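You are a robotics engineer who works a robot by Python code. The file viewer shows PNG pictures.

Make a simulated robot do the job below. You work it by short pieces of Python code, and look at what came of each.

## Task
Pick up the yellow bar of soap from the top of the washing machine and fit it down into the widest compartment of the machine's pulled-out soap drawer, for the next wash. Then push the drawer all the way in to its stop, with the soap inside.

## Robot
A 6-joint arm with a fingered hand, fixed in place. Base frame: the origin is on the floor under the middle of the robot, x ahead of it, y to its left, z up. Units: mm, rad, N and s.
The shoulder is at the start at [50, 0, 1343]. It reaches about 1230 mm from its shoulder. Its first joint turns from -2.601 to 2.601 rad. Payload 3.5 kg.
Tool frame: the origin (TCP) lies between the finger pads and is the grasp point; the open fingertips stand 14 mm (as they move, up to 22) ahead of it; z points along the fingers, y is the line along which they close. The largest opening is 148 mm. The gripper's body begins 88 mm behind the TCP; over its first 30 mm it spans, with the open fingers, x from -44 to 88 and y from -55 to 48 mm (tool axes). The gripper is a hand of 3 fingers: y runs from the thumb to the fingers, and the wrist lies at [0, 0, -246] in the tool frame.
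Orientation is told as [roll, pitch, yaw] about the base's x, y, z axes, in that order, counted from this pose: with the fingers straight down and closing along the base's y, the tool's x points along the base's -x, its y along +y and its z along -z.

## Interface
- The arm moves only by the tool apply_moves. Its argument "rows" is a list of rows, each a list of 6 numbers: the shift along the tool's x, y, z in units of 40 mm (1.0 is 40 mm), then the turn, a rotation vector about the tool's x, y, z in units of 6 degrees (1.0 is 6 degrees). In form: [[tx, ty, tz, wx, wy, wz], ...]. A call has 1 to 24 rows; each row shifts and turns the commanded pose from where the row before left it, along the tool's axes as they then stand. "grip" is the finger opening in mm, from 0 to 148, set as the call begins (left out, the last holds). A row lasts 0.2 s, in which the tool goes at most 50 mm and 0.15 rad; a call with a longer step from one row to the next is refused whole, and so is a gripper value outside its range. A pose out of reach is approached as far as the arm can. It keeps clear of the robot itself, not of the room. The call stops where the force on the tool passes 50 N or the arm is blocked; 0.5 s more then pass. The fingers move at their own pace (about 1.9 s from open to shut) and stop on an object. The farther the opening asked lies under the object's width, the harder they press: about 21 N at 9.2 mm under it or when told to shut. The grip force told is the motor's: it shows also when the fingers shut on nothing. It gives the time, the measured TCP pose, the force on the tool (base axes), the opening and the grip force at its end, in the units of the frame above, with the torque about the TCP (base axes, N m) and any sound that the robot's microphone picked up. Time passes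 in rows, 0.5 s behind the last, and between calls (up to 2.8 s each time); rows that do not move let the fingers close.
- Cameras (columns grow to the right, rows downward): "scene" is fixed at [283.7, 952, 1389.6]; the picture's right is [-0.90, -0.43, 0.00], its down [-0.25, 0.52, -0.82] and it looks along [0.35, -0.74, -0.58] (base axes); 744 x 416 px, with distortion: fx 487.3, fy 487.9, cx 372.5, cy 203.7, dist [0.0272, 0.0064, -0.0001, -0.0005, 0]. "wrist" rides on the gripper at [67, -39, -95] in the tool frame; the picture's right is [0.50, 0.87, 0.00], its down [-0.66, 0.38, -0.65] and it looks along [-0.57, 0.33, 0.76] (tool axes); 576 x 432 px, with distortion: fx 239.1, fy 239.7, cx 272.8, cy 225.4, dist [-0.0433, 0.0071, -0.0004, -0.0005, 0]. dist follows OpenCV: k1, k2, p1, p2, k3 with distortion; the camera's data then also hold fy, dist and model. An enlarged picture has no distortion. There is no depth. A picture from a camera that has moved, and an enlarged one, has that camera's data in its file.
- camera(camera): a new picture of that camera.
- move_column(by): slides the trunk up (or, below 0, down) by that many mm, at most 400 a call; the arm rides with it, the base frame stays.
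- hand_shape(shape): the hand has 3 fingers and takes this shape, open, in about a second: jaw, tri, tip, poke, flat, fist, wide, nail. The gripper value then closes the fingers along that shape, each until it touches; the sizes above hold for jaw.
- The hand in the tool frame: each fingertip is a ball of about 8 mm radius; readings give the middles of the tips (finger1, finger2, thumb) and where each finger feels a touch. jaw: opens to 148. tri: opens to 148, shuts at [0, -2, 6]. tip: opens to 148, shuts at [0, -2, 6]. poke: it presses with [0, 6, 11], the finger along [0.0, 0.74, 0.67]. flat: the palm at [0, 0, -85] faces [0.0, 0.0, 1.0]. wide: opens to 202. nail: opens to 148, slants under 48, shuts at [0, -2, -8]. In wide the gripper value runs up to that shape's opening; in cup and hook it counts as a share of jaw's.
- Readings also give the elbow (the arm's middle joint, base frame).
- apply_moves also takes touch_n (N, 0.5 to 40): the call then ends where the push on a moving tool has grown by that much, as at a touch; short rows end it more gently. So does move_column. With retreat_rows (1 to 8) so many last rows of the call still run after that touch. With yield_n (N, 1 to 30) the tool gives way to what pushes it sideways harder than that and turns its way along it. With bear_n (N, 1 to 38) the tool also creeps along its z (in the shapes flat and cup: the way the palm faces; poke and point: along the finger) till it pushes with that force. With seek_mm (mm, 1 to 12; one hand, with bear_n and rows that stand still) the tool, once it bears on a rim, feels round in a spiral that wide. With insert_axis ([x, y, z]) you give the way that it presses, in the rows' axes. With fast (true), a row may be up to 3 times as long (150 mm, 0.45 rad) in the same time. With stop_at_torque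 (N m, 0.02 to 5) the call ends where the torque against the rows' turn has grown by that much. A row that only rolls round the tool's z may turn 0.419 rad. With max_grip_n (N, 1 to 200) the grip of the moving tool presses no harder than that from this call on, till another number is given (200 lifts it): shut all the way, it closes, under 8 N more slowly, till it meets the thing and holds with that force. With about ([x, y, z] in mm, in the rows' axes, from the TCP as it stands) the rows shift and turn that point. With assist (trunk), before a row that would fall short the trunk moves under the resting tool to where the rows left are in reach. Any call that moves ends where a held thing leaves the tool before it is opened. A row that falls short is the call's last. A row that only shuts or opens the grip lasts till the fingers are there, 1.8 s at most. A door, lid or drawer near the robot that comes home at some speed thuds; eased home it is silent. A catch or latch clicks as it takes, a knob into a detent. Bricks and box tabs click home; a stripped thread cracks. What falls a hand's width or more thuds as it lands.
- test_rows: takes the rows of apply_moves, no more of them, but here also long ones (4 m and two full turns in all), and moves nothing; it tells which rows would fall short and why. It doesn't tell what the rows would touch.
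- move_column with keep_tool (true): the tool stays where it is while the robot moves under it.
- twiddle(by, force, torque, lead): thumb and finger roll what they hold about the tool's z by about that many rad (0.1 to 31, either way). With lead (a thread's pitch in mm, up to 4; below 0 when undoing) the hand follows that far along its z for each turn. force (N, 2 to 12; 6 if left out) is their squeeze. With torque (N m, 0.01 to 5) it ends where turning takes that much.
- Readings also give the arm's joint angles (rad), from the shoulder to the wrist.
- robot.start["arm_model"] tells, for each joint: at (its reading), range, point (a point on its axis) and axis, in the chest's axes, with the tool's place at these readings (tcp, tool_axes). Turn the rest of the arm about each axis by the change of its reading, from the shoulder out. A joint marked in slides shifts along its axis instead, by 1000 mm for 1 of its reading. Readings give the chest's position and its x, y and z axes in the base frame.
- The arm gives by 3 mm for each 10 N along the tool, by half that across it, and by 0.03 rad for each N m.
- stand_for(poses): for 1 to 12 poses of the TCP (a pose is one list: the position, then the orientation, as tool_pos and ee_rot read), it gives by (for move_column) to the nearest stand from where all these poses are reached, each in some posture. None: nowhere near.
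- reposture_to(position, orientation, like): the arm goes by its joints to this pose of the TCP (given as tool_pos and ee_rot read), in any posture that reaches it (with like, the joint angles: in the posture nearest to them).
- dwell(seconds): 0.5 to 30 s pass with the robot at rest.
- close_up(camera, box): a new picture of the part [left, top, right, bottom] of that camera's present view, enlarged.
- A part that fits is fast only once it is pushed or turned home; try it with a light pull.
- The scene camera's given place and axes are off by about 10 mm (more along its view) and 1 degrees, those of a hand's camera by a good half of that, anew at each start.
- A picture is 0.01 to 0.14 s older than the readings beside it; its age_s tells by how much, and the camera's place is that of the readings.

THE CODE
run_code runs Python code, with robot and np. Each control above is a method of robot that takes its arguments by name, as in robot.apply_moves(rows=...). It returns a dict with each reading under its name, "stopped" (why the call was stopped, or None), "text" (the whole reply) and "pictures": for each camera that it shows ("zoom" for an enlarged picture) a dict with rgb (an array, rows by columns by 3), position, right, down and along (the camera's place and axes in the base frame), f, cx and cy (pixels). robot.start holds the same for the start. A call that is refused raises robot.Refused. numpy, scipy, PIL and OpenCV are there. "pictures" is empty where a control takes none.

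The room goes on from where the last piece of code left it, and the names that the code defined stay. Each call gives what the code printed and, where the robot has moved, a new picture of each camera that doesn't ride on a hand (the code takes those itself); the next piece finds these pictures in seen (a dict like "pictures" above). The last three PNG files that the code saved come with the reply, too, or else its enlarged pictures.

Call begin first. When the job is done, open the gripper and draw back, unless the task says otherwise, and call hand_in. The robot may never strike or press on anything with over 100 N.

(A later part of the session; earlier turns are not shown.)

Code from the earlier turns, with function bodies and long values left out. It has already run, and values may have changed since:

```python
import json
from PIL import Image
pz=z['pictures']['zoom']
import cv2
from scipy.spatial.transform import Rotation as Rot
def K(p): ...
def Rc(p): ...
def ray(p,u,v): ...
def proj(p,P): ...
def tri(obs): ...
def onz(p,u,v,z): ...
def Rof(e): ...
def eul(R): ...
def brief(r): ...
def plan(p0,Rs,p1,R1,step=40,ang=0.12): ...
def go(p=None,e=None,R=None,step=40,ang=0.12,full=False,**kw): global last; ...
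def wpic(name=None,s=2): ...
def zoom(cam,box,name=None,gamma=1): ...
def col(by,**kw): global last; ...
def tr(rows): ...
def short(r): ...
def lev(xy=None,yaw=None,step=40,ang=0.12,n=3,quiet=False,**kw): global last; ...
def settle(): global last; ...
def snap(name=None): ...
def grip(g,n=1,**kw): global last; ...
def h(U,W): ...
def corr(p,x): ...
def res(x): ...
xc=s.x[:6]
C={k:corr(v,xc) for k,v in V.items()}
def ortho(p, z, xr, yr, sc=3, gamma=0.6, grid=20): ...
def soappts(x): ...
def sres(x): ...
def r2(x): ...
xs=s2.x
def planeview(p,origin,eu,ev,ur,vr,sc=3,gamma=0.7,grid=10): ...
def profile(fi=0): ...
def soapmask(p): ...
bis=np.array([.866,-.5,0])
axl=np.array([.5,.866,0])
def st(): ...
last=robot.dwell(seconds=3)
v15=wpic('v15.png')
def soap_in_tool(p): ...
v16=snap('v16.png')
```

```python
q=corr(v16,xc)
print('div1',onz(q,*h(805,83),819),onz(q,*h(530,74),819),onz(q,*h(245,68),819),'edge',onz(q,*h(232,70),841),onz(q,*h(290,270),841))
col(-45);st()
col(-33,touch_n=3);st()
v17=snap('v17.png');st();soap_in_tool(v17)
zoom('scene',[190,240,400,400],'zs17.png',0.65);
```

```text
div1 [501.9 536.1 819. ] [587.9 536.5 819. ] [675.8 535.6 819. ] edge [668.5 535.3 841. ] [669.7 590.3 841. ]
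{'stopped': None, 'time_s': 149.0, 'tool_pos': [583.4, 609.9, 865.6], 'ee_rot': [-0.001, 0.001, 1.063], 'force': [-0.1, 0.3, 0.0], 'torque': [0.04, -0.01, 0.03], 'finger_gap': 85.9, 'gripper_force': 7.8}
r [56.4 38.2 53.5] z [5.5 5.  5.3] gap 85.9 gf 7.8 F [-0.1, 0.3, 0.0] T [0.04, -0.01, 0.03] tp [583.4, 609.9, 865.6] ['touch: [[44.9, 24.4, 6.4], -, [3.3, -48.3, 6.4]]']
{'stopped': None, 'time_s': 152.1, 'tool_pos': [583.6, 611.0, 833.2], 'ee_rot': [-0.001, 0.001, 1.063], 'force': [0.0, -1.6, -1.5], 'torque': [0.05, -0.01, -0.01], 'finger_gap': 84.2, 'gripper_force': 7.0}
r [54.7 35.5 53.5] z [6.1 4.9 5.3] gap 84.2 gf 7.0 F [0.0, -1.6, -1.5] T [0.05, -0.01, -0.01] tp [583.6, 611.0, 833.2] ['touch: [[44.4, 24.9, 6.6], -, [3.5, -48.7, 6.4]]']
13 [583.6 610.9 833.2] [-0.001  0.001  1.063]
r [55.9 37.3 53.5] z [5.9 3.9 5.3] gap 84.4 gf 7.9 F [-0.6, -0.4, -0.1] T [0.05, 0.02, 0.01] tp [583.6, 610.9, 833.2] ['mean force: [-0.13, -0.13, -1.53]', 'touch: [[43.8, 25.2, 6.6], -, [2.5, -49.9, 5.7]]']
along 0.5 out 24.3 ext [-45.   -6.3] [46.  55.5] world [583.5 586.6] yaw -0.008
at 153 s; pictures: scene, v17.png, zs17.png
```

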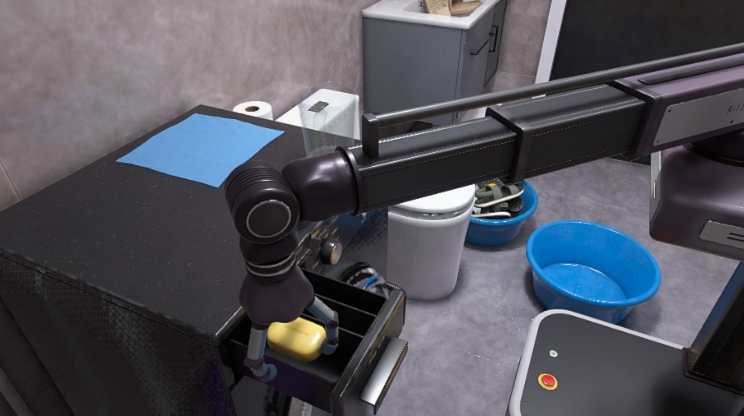

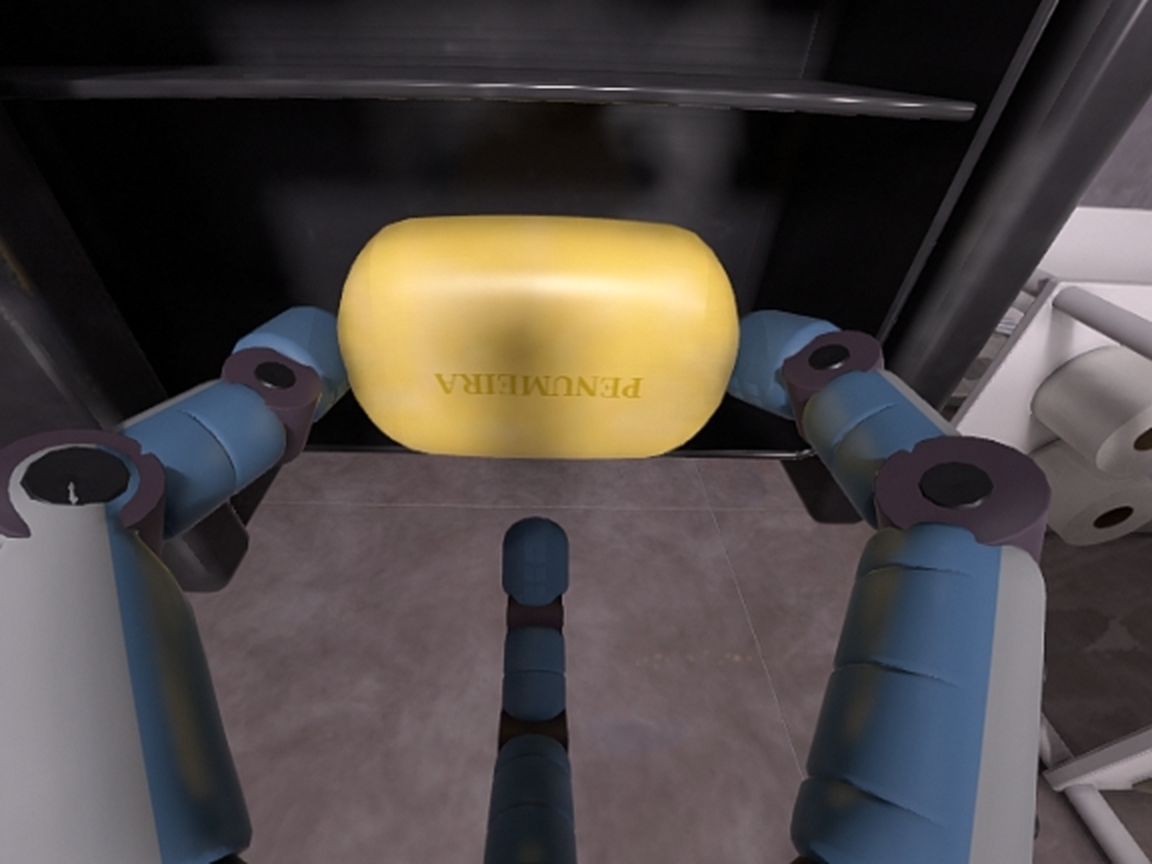

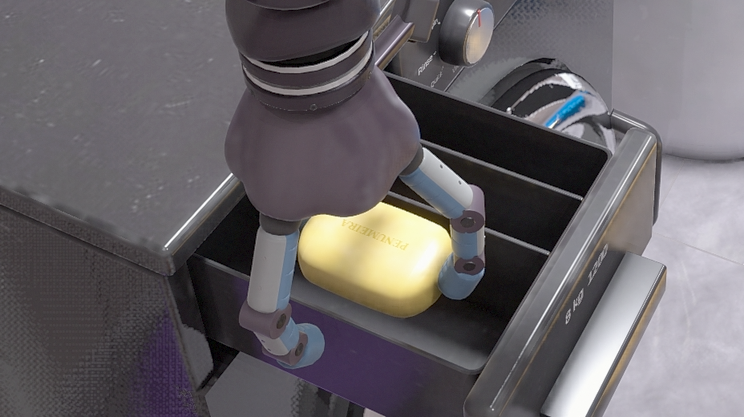

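```python
q=corr(v17,xc)
print('wall',onz(q,*h(330,449),820),onz(q,*h(740,454),820),'div',onz(q,*h(560,92),819))
last=robot.apply_moves(rows=[[*( (Rof(last['ee_rot']).T@np.array([0,-2.,0]))/40 ),0,0,0]]);st()
col(-30,touch_n=2.5);st()
v18=wpic('v18.png')
if not last['stopped']:
    col(-40,touch_n=2.5);st()
    settle();st()
v19=wpic('v19.png')
zoom('scene',[190,260,400,416],'zs19.png',0.65);
```

```text
wall [645.1 622.7 820. ] [523.2 622.5 820. ] div [580.2 536.5 819. ]
r [56.  37.3 53. ] z [6.4 3.9 6. ] gap 84.8 gf 9.2 F [0.3, -0.1, -0.5] T [0.04, 0.01, 0.02] tp [583.6, 608.1, 833.1] ['touch: [[45.0, 25.3, 6.8], -, [3.8, -48.9, 6.2]]']
{'stopped': None, 'time_s': 156.6, 'tool_pos': [583.9, 609.3, 802.6], 'ee_rot': [-0.001, 0.001, 1.063], 'force': [-0.2, 0.4, -1.3], 'torque': [0.01, 0.03, -0.03], 'finger_gap': 84.5, 'gripper_force': 6.9}
r [55.2 35.2 54.2] z [6.6 4.1 4.9] gap 84.5 gf 6.9 F [-0.2, 0.4, -1.3] T [0.01, 0.03, -0.03] tp [583.9, 609.3, 802.6] ['touch: [[44.9, 25.7, 5.3], -, [3.4, -49.4, 6.4]]']
{'stopped': 'the force on the tool changed by as much as was asked; the commanded pose is now the measured one', 'time_s': 159.8, 'tool_pos': [583.7, 609.2, 764.9], 'ee_rot': [-0.001, 0.001, 1.063], 'force': [-0.2, 1.0, -0.6], 'torque': [0.03, 0.0, -0.02], 'finger_gap': 85.8, 'gripper_force': 7.1}
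r [55.2 38.9 54.2] z [6.6 5.1 4.9] gap 85.8 gf 7.1 F [-0.2, 1.0, -0.6] T [0.03, 0.0, -0.02] tp [583.7, 609.2, 764.9] ['touch: [[45.0, 25.0, 5.8], -, [3.1, -49.2, 6.5]]', 'stopped: the force on the tool changed by as much as was asked; the commanded pose is now the measured one']
r [55.2 38.6 54.2] z [6.6 4.2 4.9] gap 85.8 gf 7.6 F [-0.5, -0.7, -1.5] T [0.06, -0.03, -0.02] tp [583.8, 609.1, 765.1] ['mean force: [0.33, -0.15, -1.22]', 'touch: [[44.9, 23.9, 5.4], -, [3.1, -50.6, 5.9]]']
at 160 s; pictures: scene, v18.png, v19.png, zs19.png
```

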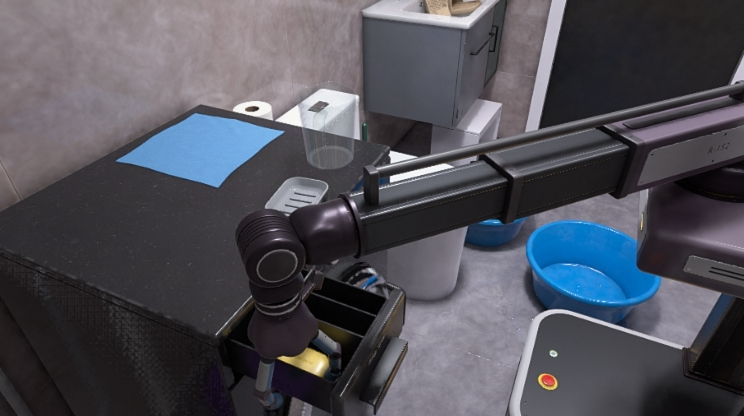

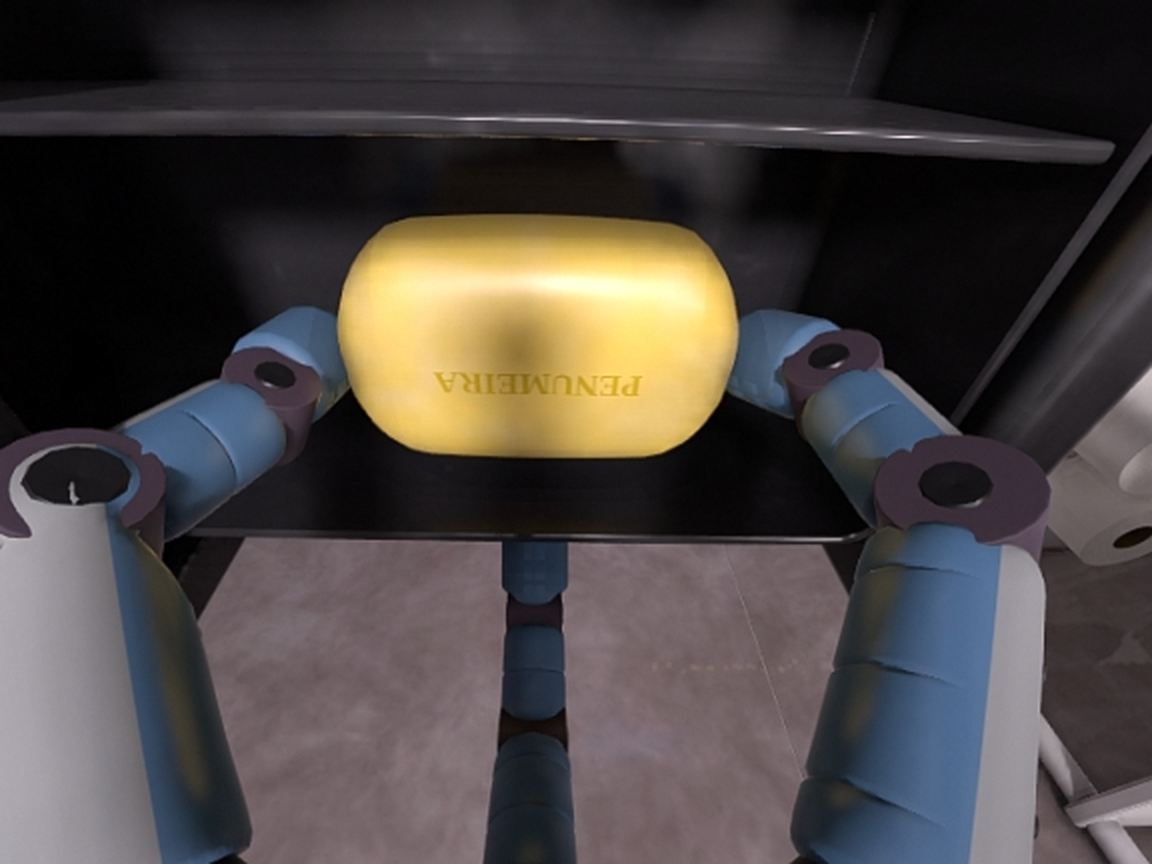

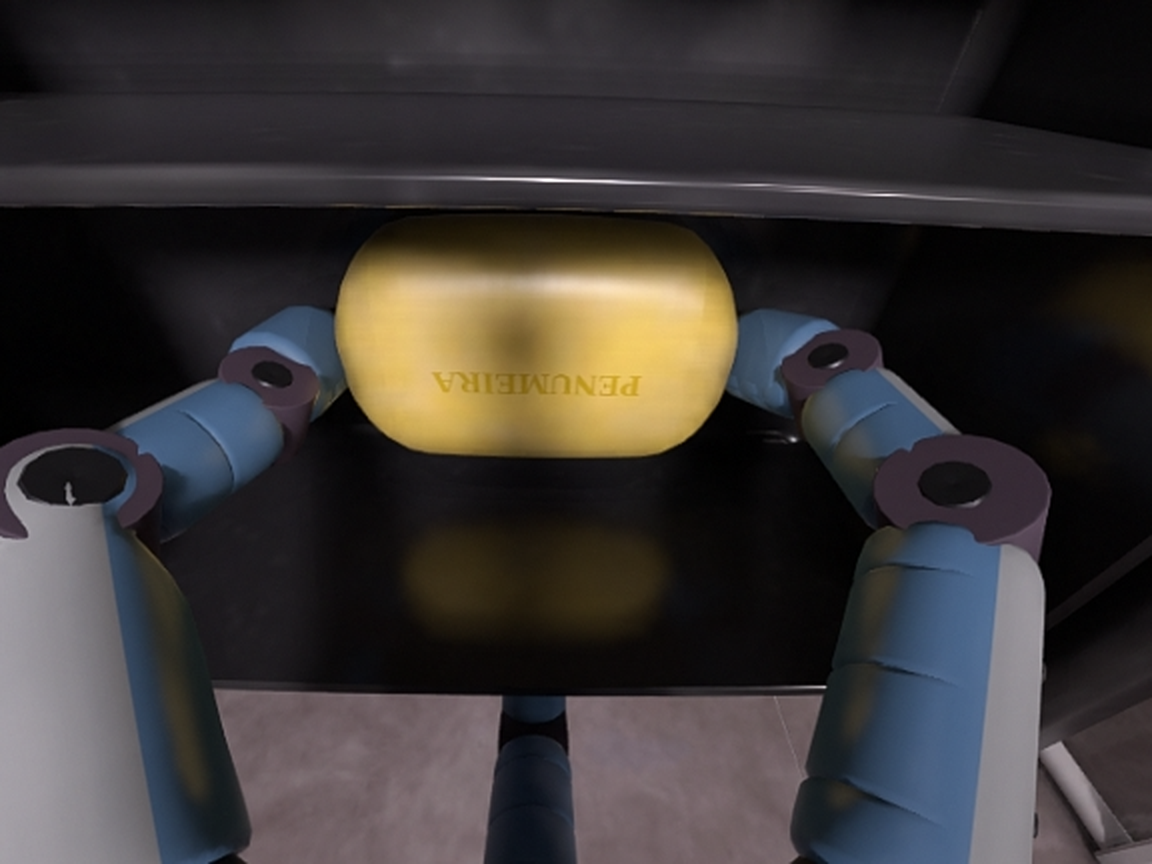

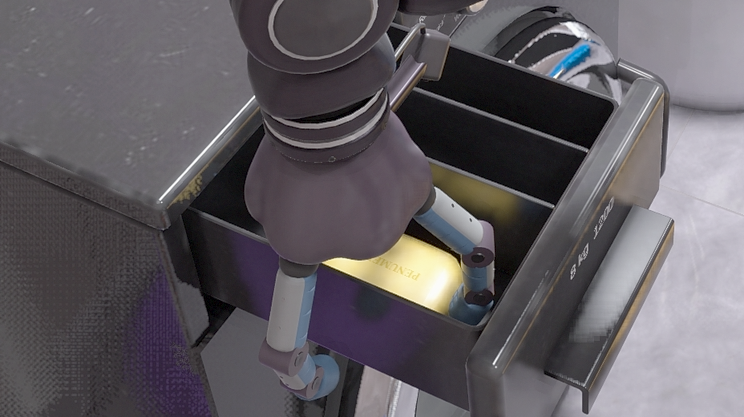

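```python
for i in range(4):
    last=robot.move_column(by=-1.0)
    last=robot.dwell(seconds=1);st()
    mf=[l for l in last['text'].split('\n') if l.startswith('mean force')][0]
    if json.loads(mf.split(': ')[1])[2]>-0.2: break
v20=wpic('v20.png')
```

```text
r [55.2 38.6 54.2] z [6.6 4.2 4.9] gap 85.8 gf 8.2 F [-1.0, 0.8, 3.2] T [-0.09, -0.09, 0.04] tp [584.1, 609.9, 764.8] ['mean force: [0.09, 0.43, 3.33]', 'touch: [[45.1, 24.2, 6.7], -, [3.2, -49.9, 5.7]]']
at 162 s; pictures: scene, v20.png
```

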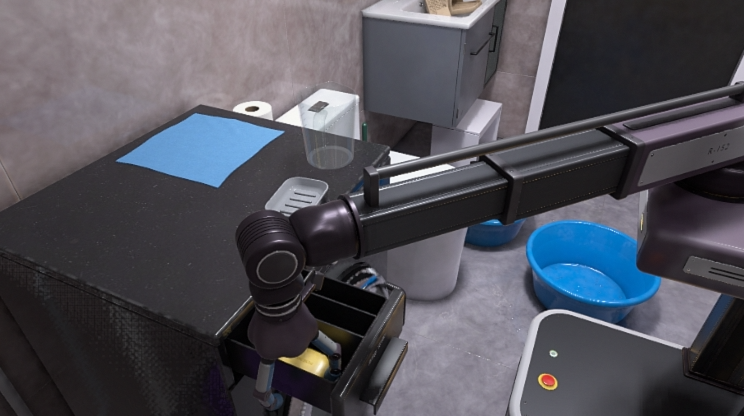

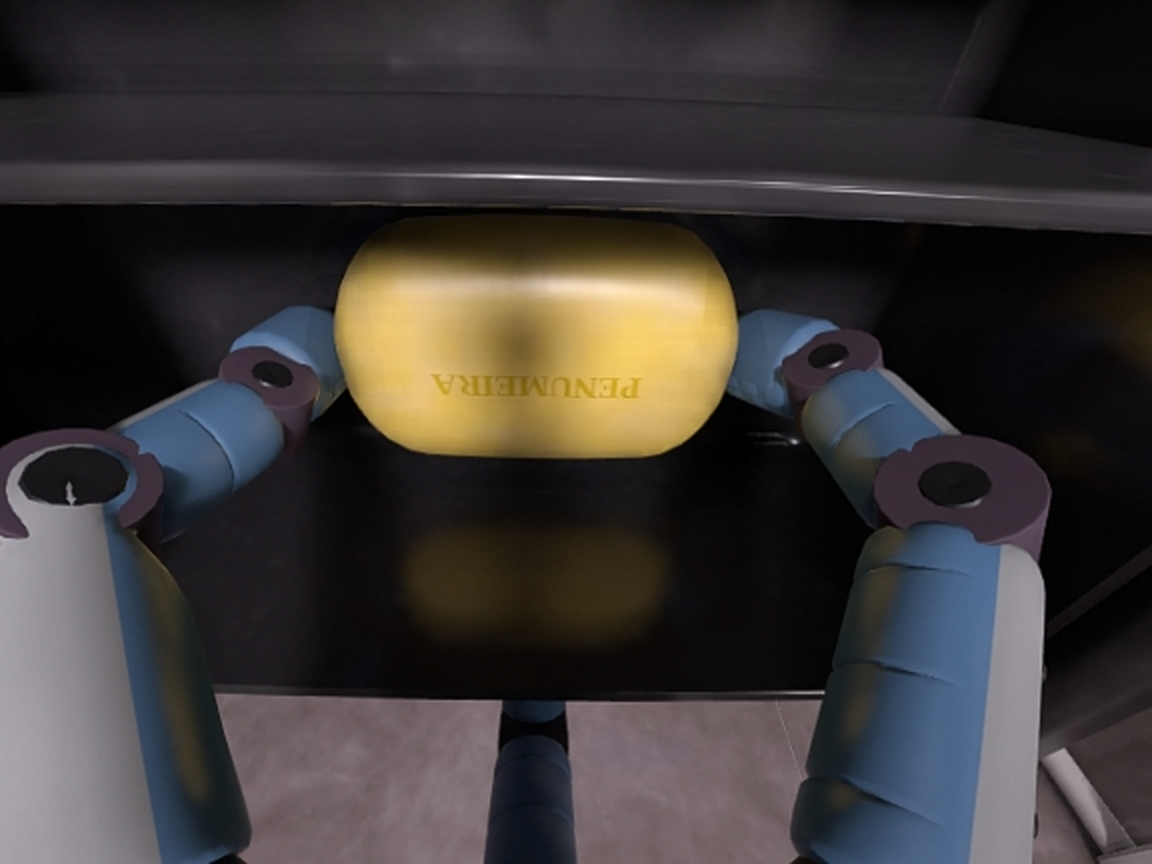

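```python
for g in (98,110):
    last=robot.apply_moves(rows=[[0]*6]*3,grip=g);st()
v21=wpic('v21.png')
if 'touch:' not in last['text']:
    col(45,touch_n=4);st()
    if not last['stopped']:
        col(110);st()
v22=snap('v22.png')
zoom('scene',[190,240,420,416],'zs22.png',0.65);
```

```text
r [57.5 56.1 57.7] z [6.8 5.9 6.2] gap 98.0 gf 0.0 F [-0.8, -0.2, -0.3] T [0.01, -0.03, 0.0] tp [584.1, 609.9, 764.6] ['mean force: [-0.04, 0.12, 0.28]', 'touch: [[46.4, 23.1, 6.4], -, [2.7, -51.7, 6.7]]']
r [62.8 62.4 63.2] z [5.6 5.9 5.5] gap 108.4 gf 0.1 F [-0.6, 0.1, -0.6] T [-0.02, -0.02, 0.01] tp [584.1, 610.0, 764.6] ['mean force: [-0.16, 0.13, 0.12]']
{'stopped': None, 'time_s': 169.2, 'tool_pos': [584.4, 610.0, 810.0], 'ee_rot': [-0.004, 0.004, 1.063], 'force': [0.0, 0.9, -0.6], 'torque': [0.01, 0.02, 0.02], 'finger_gap': 108.4, 'gripper_force': 0.0}
r [62.8 62.4 63.2] z [5.6 5.9 5.5] gap 108.4 gf 0.0 F [0.0, 0.9, -0.6] T [0.01, 0.02, 0.02] tp [584.4, 610.0, 810.0] []
{'stopped': None, 'time_s': 171.0, 'tool_pos': [584.0, 608.2, 919.7], 'ee_rot': [-0.004, 0.004, 1.063], 'force': [-0.1, 0.9, 0.1], 'torque': [0.0, -0.04, 0.01], 'finger_gap': 108.4, 'gripper_force': 0.1}
r [62.8 62.4 63.2] z [5.6 5.9 5.5] gap 108.4 gf 0.1 F [-0.1, 0.9, 0.1] T [0.0, -0.04, 0.01] tp [584.0, 608.2, 919.7] []
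14 [584.1 608.2 919.7] [-0.004  0.004  1.063]
at 172 s; pictures: scene, v21.png, v22.png, zs22.png
```

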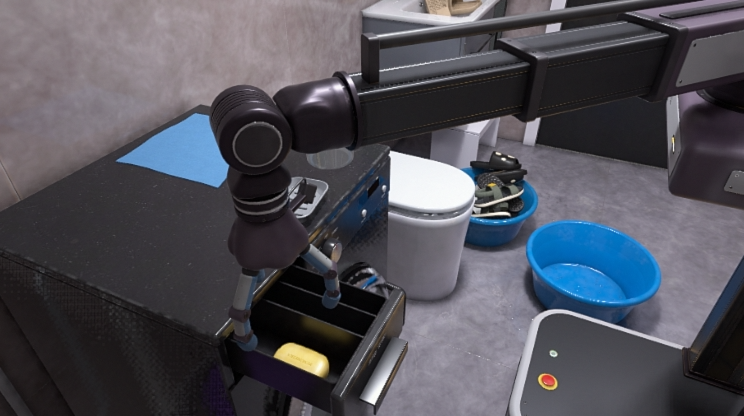

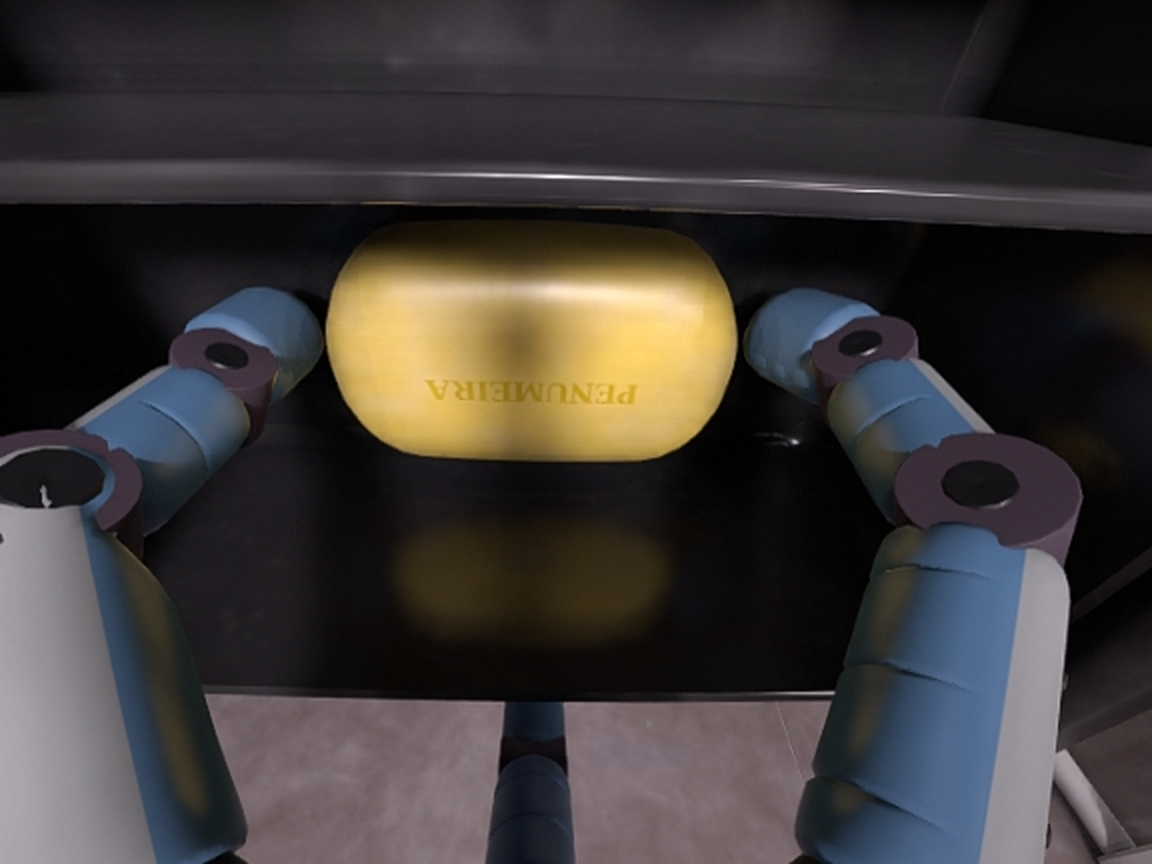

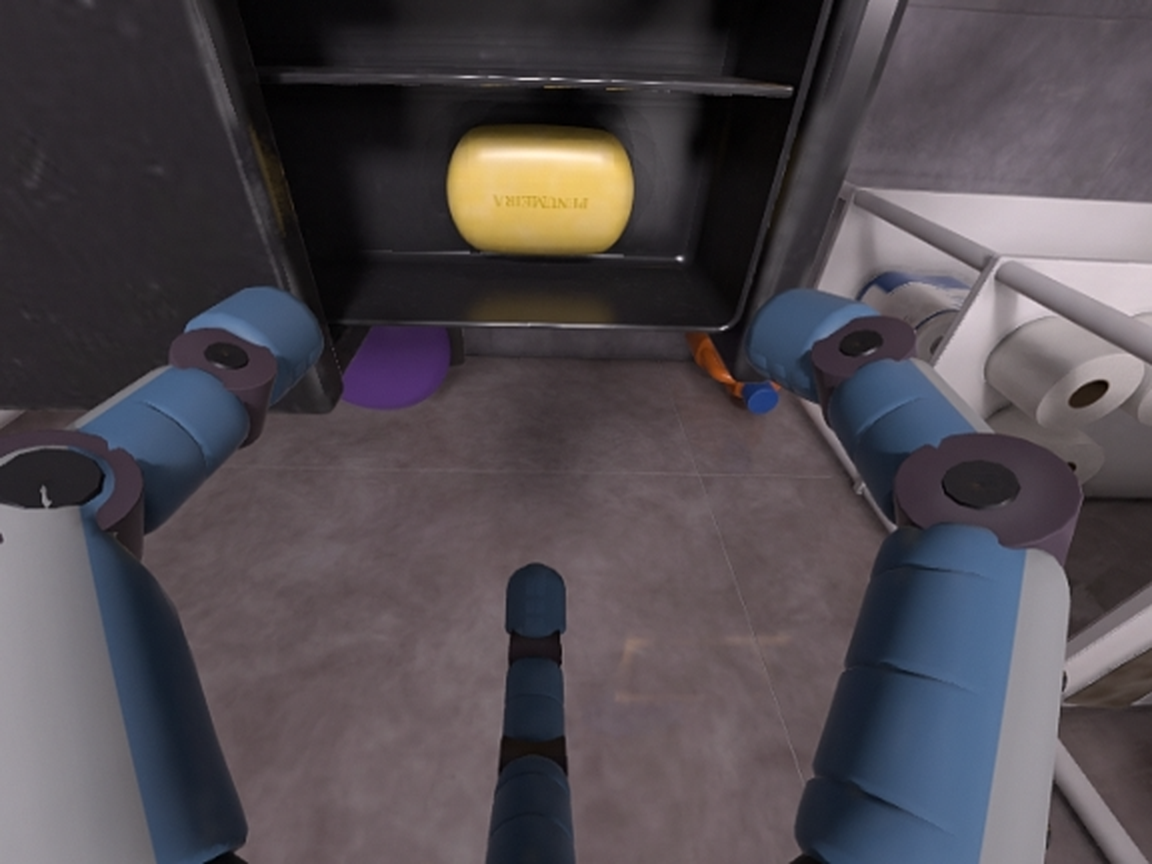

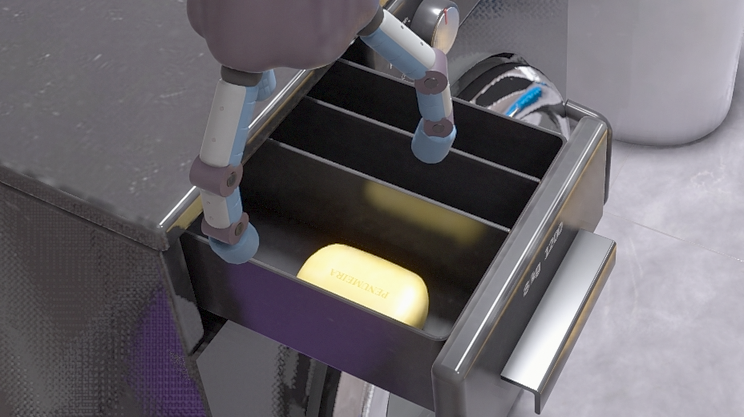

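```python
cz=corr(pz,xs)
print('handle outer left',tri([(C['v1'],*h(578,24)),(C['z3d'],434,99),(C['v0'],*h(640,15)),(cz,504,398)]))
print('handle outer right',tri([(C['v1'],*h(360,24)),(cz,562,286)]))
col(60)
lev([420,538],1.571,quiet=True);grip(0,2)
v23=snap('v23.png')
zp=corr(zoom('scene',[290,250,450,416],'zp.png',0.65),xs)
Image.fromarray(planeview(cz,[477,0,0],np.array([0,-1.,0]),np.array([0,0,-1.]),(-670,-410),(-860,-710),4)).save('panel.png')
```

```text
handle outer left (array([451.9, 600.7, 771.3]), [1.1, 1.1, 1.1, 1.1])
handle outer right (array([451.2, 482.8, 772.9]), [0.1, 0.1])
{'stopped': None, 'time_s': 173.0, 'tool_pos': [584.5, 608.8, 980.1], 'ee_rot': [-0.004, 0.004, 1.063], 'force': [-0.1, -0.1, 0.6], 'torque': [0.03, 0.02, -0.02], 'finger_gap': 108.4, 'gripper_force': 0.0}
["out of reach, approached as far as the arm can: row 3 (row 3: the arm can't take that pose from this posture; short by 12.0 mm and 0.035 rad)"]
["out of reach, approached as far as the arm can: row 2 (row 2: the arm can't take that pose from this posture; short by 9.0 mm and 0.035 rad)"]
0 0.0 9.9 [[6.8, 4.3, 6.0], [-5.4, 4.2, 6.3], [-0.4, -5.7, 5.9]] []
15 [420.5 539.9 979.5] [-0.002 -0.003  1.575]
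at 182 s; pictures: scene, v23.png, zp.png, panel.png
```

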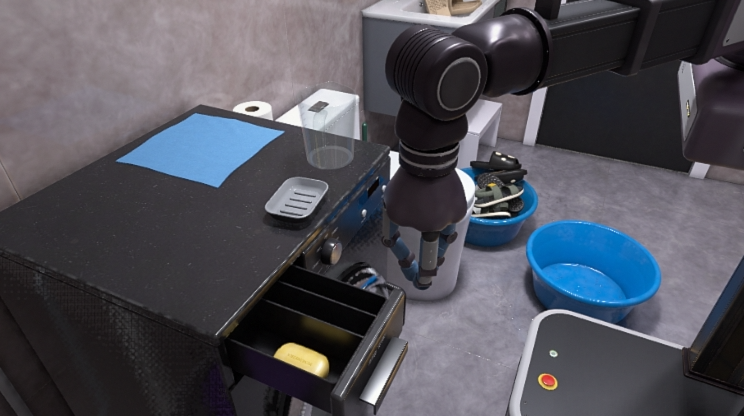

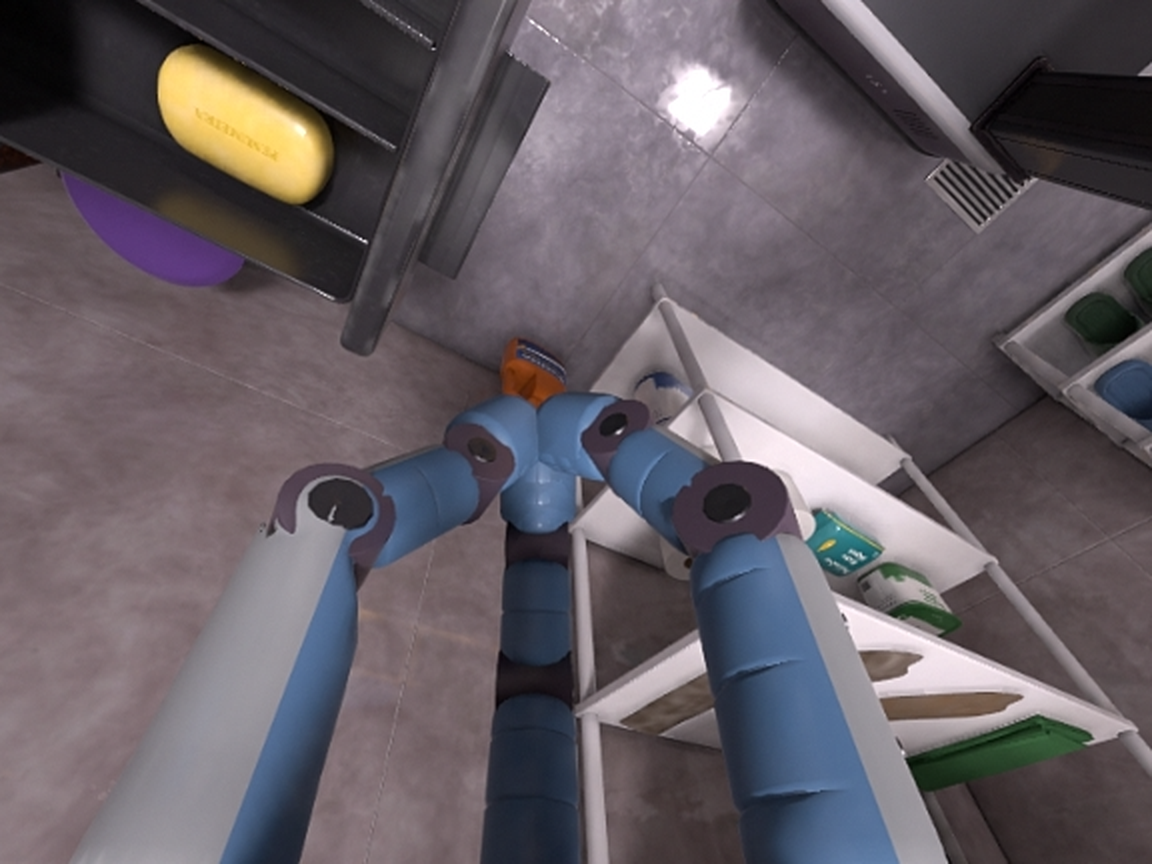

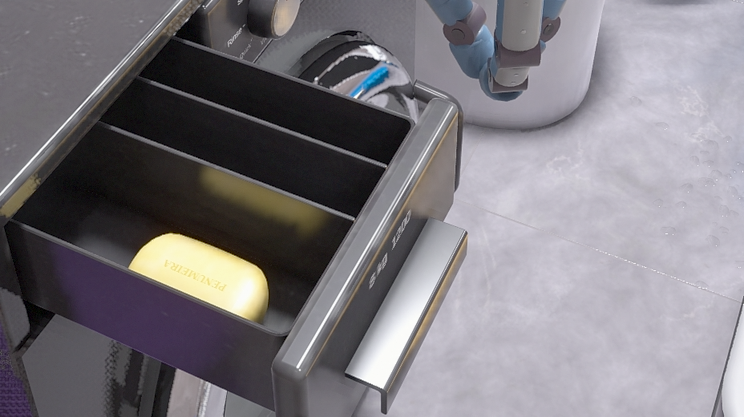

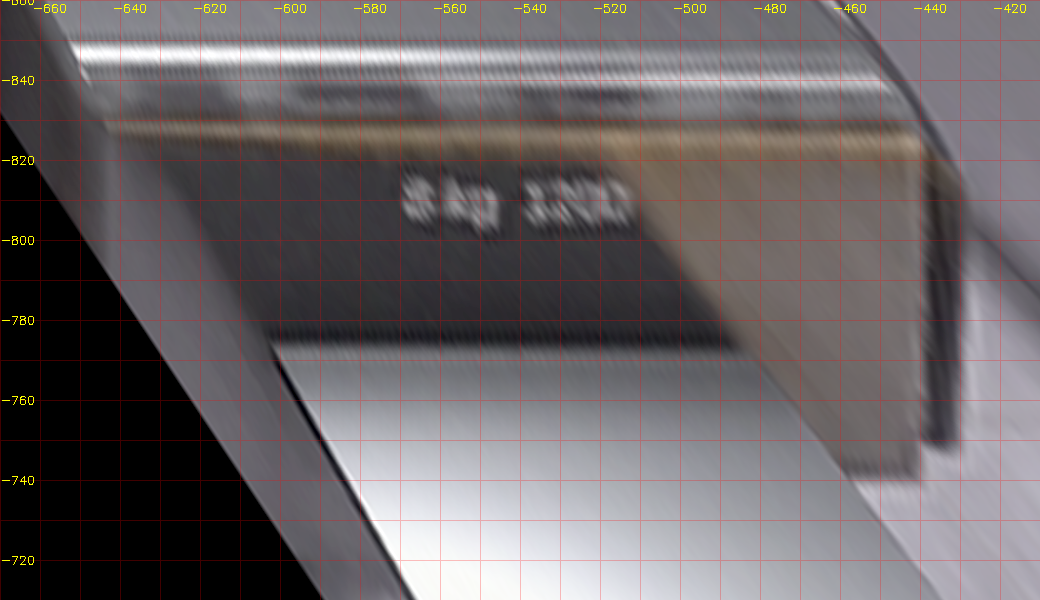

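```python
def wrist_of(r): return np.array(r['tool_pos'])+Rof(r['ee_rot'])@np.array([0,0,-246.])
def wplan(w0,Rs,w1,R1,step,ang):
    rv=Rot.from_matrix(Rs.T@R1).as_rotvec()
    n=int(max(1,np.ceil(np.linalg.norm(w1-w0)/step),np.ceil(np.linalg.norm(rv)/ang)))
    rows=[];R=Rs;p=w0+Rs@[0,0,246.]
    for i in range(1,n+1):
        Rn=Rs@Rot.from_rotvec(rv*i/n).as_matrix();pn=w0+(w1-w0)*i/n+Rn@[0,0,246.]
        rows.append([float(a) for a in list(R.T@(pn-p)/40)+list(rv/n/np.radians(6))]);R=Rn;p=pn
    return rows
def wgo(wxy,R1,step=20,ang=0.09,n=3,**kw):
    global last
    for it in range(40):
        w0=wrist_of(last);rows=wplan(w0,Rof(last['ee_rot']),np.array([*wxy,w0[2]]),R1,step,ang)
        last=robot.apply_moves(rows=rows[:n],**kw);s_=short(last)
        s_=[l for l in s_ if not l.startswith('touch')]
        if s_:print(s_)
        if last['stopped'] or (len(rows)<=n and not any('out of reach' in l for l in s_)):break
    brief(last);print('wrist',wrist_of(last).round(1),last['joint angles'])
RP=Rot.from_euler('y',-np.radians(60)).as_matrix()@Rof([0,0,np.pi/2])
print(RP.round(2))
lev([260,541],np.pi/2,quiet=True);settle();brief(last);print(last['joint angles'])
w0=wrist_of(last);rows=wplan(w0,Rof(last['ee_rot']),np.array([205,541,w0[2]]),RP,30,0.3)
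print(len(rows),robot.test_rows(rows=rows)['text'])
```

```text
[[-0.   -0.5   0.87]
 [-1.    0.    0.  ]
 [-0.   -0.87 -0.5 ]]
{'stopped': None, 'time_s': 184.8, 'tool_pos': [258.9, 539.8, 979.6], 'ee_rot': [0.003, 0.001, 1.564], 'force': [-0.8, 0.5, -0.2], 'torque': [-0.01, 0.03, -0.01], 'finger_gap': 0.0, 'gripper_force': 10.1}
[-1.201, 0.0, 0.065, 0.075, 0.003, -1.574, -1.936]
4 every row is in reach
fingertips at the last pose, as now bent (base frame): [[421.0, 536.0, 1096.0], [422.0, 548.0, 1096.0], [425.0, 543.0, 1104.0]]
at 185 s; pictures: scene
```

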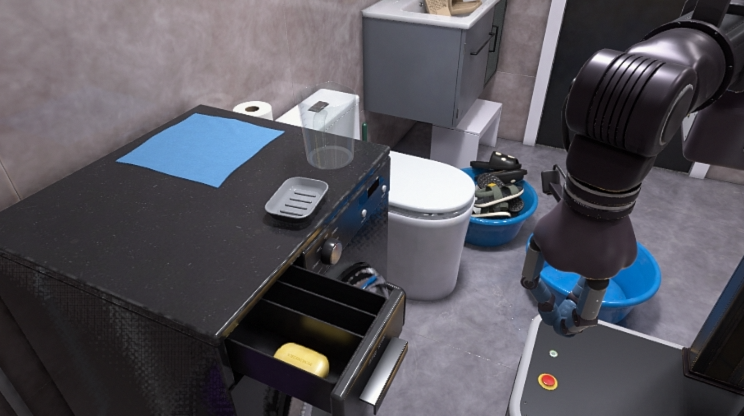

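```python
wgo([205,541],RP);settle();wgo([205,541],RP);settle()
def tips(): return (np.array(last['tool_pos'])+np.array(last['fingertips'])@Rof(last['ee_rot']).T).round(1)
print(tips())
col(850-tips()[:,2].mean());settle();print(tips())
col(799-tips()[:,2].mean(),touch_n=4);settle();print(tips());st()
v24=wpic('v24.png')
```

```text
{'stopped': None, 'time_s': 189.7, 'tool_pos': [417.7, 542.3, 1100.7], 'ee_rot': [-1.045, 0.002, 1.571], 'force': [-0.6, -0.6, 1.0], 'torque': [0.0, 0.01, 0.0], 'finger_gap': 0.0, 'gripper_force': 9.9}
wrist [ 204.9  542.5 1224.2] [-1.29, 0.0, 0.058, 0.068, -1.028, -1.33, -1.716]
{'stopped': None, 'time_s': 190.9, 'tool_pos': [419.1, 539.9, 1102.4], 'ee_rot': [-1.048, 0.002, 1.569], 'force': [-0.4, -0.6, -0.2], 'torque': [-0.04, 0.02, 0.02], 'finger_gap': 0.0, 'gripper_force': 10.6}
wrist [ 206.   540.5 1225.2] [-1.29, 0.0, 0.056, 0.066, -1.031, -1.33, -1.714]
[[ 422.1  533.3 1095.6]
 [ 422.4  545.5 1095.5]
 [ 427.   540.5 1104.3]]
{'stopped': None, 'time_s': 194.9, 'tool_pos': [419.8, 540.2, 853.8], 'ee_rot': [-1.047, 0.001, 1.57], 'force': [0.9, -0.2, 0.5], 'torque': [0.01, 0.02, 0.01], 'finger_gap': 0.0, 'gripper_force': 9.7}
[[422.7 533.5 846.9]
 [423.1 545.7 846.8]
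 [427.7 540.7 855.6]]
{'stopped': None, 'time_s': 199.2, 'tool_pos': [418.8, 540.9, 803.5], 'ee_rot': [-1.047, 0.001, 1.57], 'force': [0.8, 0.7, 0.2], 'torque': [0.0, 0.02, 0.01], 'finger_gap': 0.0, 'gripper_force': 9.9}
[[421.9 534.1 796.6]
 [422.3 546.3 796.5]
 [426.9 541.3 805.3]]
r [8.  6.8 5.7] z [6.  6.3 5.9] gap 0.0 gf 10.3 F [-1.0, 0.0, 0.4] T [0.0, 0.01, -0.01] tp [418.9, 540.9, 803.3] ['mean force: [-0.26, 0.35, -0.47]']
at 200 s; pictures: scene, v24.png
```

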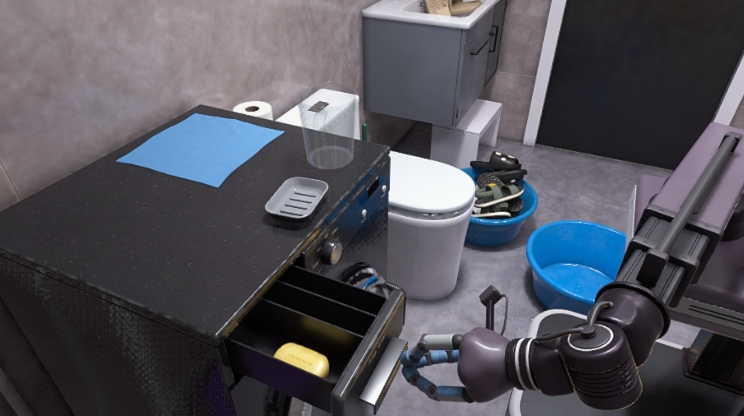

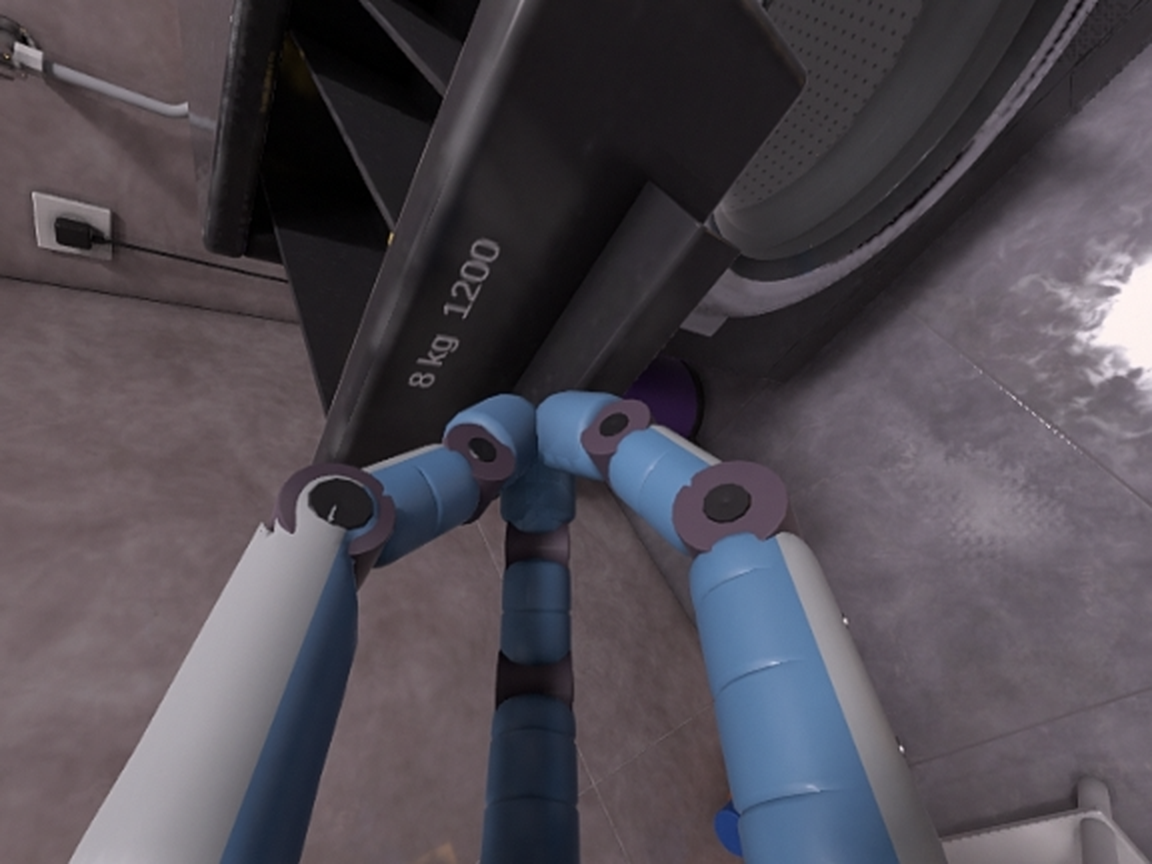

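```python
def push(dx,n=3,touch=12):
    global last
    w0=wrist_of(last);Rs=Rof(last['ee_rot'])
    dy=np.clip(541-last['tool_pos'][1],-2,2)*0.5
    rows=[[*(Rs.T@np.array([dx,dy,0])/n/40),0,0,0]]*n
    rows=[[float(a) for a in r] for r in rows]
    last=robot.apply_moves(rows=rows,touch_n=touch)
    print(last['tool_pos'],last['ee_rot'],'F',last['force'],last['stopped'],short(last))
push(33,touch=4)
while last['tool_pos'][0]<585 and not last['stopped'] and abs(last['force'][0])<20:
    push(27)
print(tips())
v25=wpic('v25.png')
zoom('scene',[190,230,420,410],'zs25.png',0.65);
```

```text
[451.3, 539.5, 803.2] [-1.047, 0.001, 1.57] F [0.4, -0.3, -0.8] None []
[477.2, 541.3, 803.5] [-1.046, 0.001, 1.571] F [-0.8, 0.2, -0.7] None []
[504.3, 539.9, 802.7] [-1.05, 0.002, 1.57] F [-0.9, 0.2, -0.3] None []
[531.6, 539.9, 804.1] [-1.046, 0.003, 1.573] F [-1.0, 0.2, 0.2] None []
[561.9, 541.9, 803.9] [-1.046, 0.003, 1.571] F [-1.3, 0.2, -0.4] None []
[585.7, 540.5, 804.8] [-1.046, 0.002, 1.571] F [-1.8, 0.1, 0.1] None []
[[588.7 533.7 798.1]
 [588.7 545.6 797. ]
 [593.7 540.9 806.8]]
at 211 s; pictures: scene, v25.png, zs25.png
```

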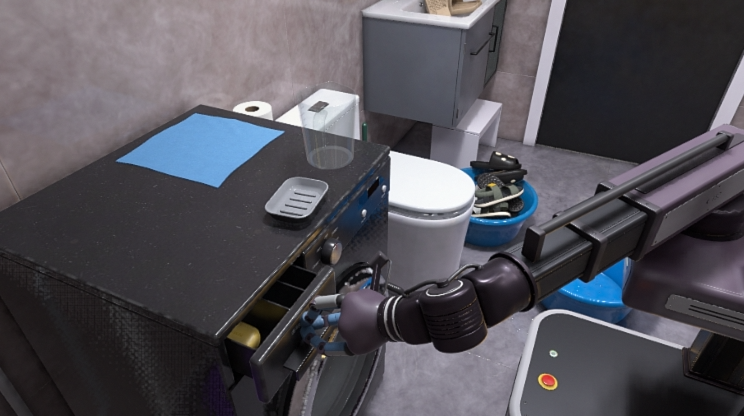

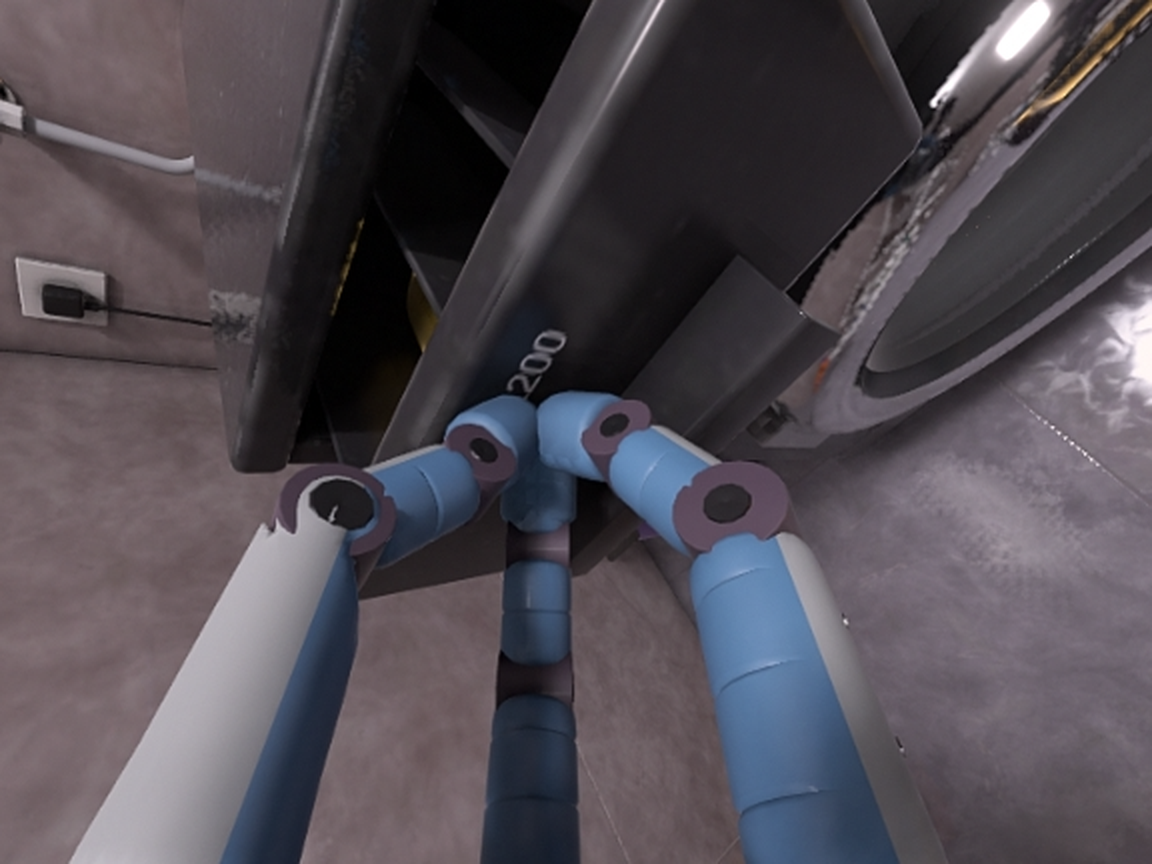

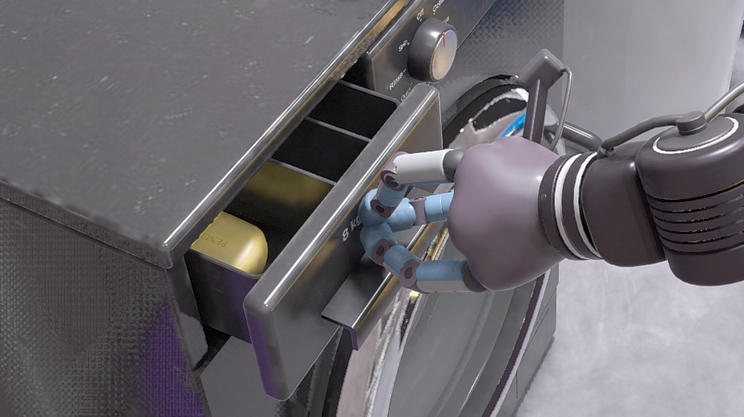

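```python
push(27,touch=8)
while last['tool_pos'][0]<675 and not last['stopped'] and abs(last['force'][0])<10:
    push(10,touch=8)
print(last['text']);print(tips())
v26=wpic('v26.png')
zoom('scene',[190,230,420,410],'zs26.png',0.65);
```

```text
[612.4, 539.9, 802.2] [-1.048, 0.003, 1.569] F [-0.7, 0.2, 0.6] None []
[625.1, 542.9, 803.2] [-1.05, 0.001, 1.57] F [-2.0, 0.4, -0.6] None []
[634.6, 540.1, 803.4] [-1.052, 0.001, 1.57] F [0.1, -0.3, -0.1] None []
[644.7, 542.9, 803.1] [-1.052, 0.001, 1.568] F [-0.9, 0.5, -0.4] None []
[648.5, 540.9, 803.4] [-1.05, 0.002, 1.572] F [-4.8, 1.8, -0.3] stopped in row 3: the force on the tool changed by as much as was asked; the commanded pose now lies on the row's line, as far along as the tool got ["stopped in row 3: the force on the tool changed by as much as was asked; the commanded pose now lies on the row's line, as far along as the tool got"]
time_s: 217.2
tool_pos: [648.5, 540.9, 803.4]
ee_rot: [-1.05, 0.002, 1.572]
force: [-4.8, 1.8, -0.3]
torque: [0.02, 0.01, 0.03]
finger_gap: 0.0
gripper_force: 9.9
shape: jaw
fingertips: [[7.4, 5.1, 5.3], [-5.1, 5.2, 6.5], [-0.7, -4.4, 5.5]]
joint angles: [-0.949, 0.0, 0.108, 0.117, -0.956, -1.042, -1.915]
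elbow: [381.4, 459.3, 924.7]
joints allow a turn about the tool's z of: [4.887, -1.047]
trunk travel left (down, up): [-440.0, 530.0]
chest position: [-0.6, 0.7, 925.9]
chest axes: [[1.0, -0.0001, 0.0004], [0.0001, 1.0, -0.0002], [-0.0004, 0.0002, 1.0]]
heard: click
stopped in row 3: the force on the tool changed by as much as was asked; the commanded pose now lies on the row's line, as far along as the tool got
[[650.6 533.5 796.4]
 [651.5 546.  795.6]
 [655.5 541.6 804.5]]
at 217 s; pictures: scene, v26.png, zs26.png
```

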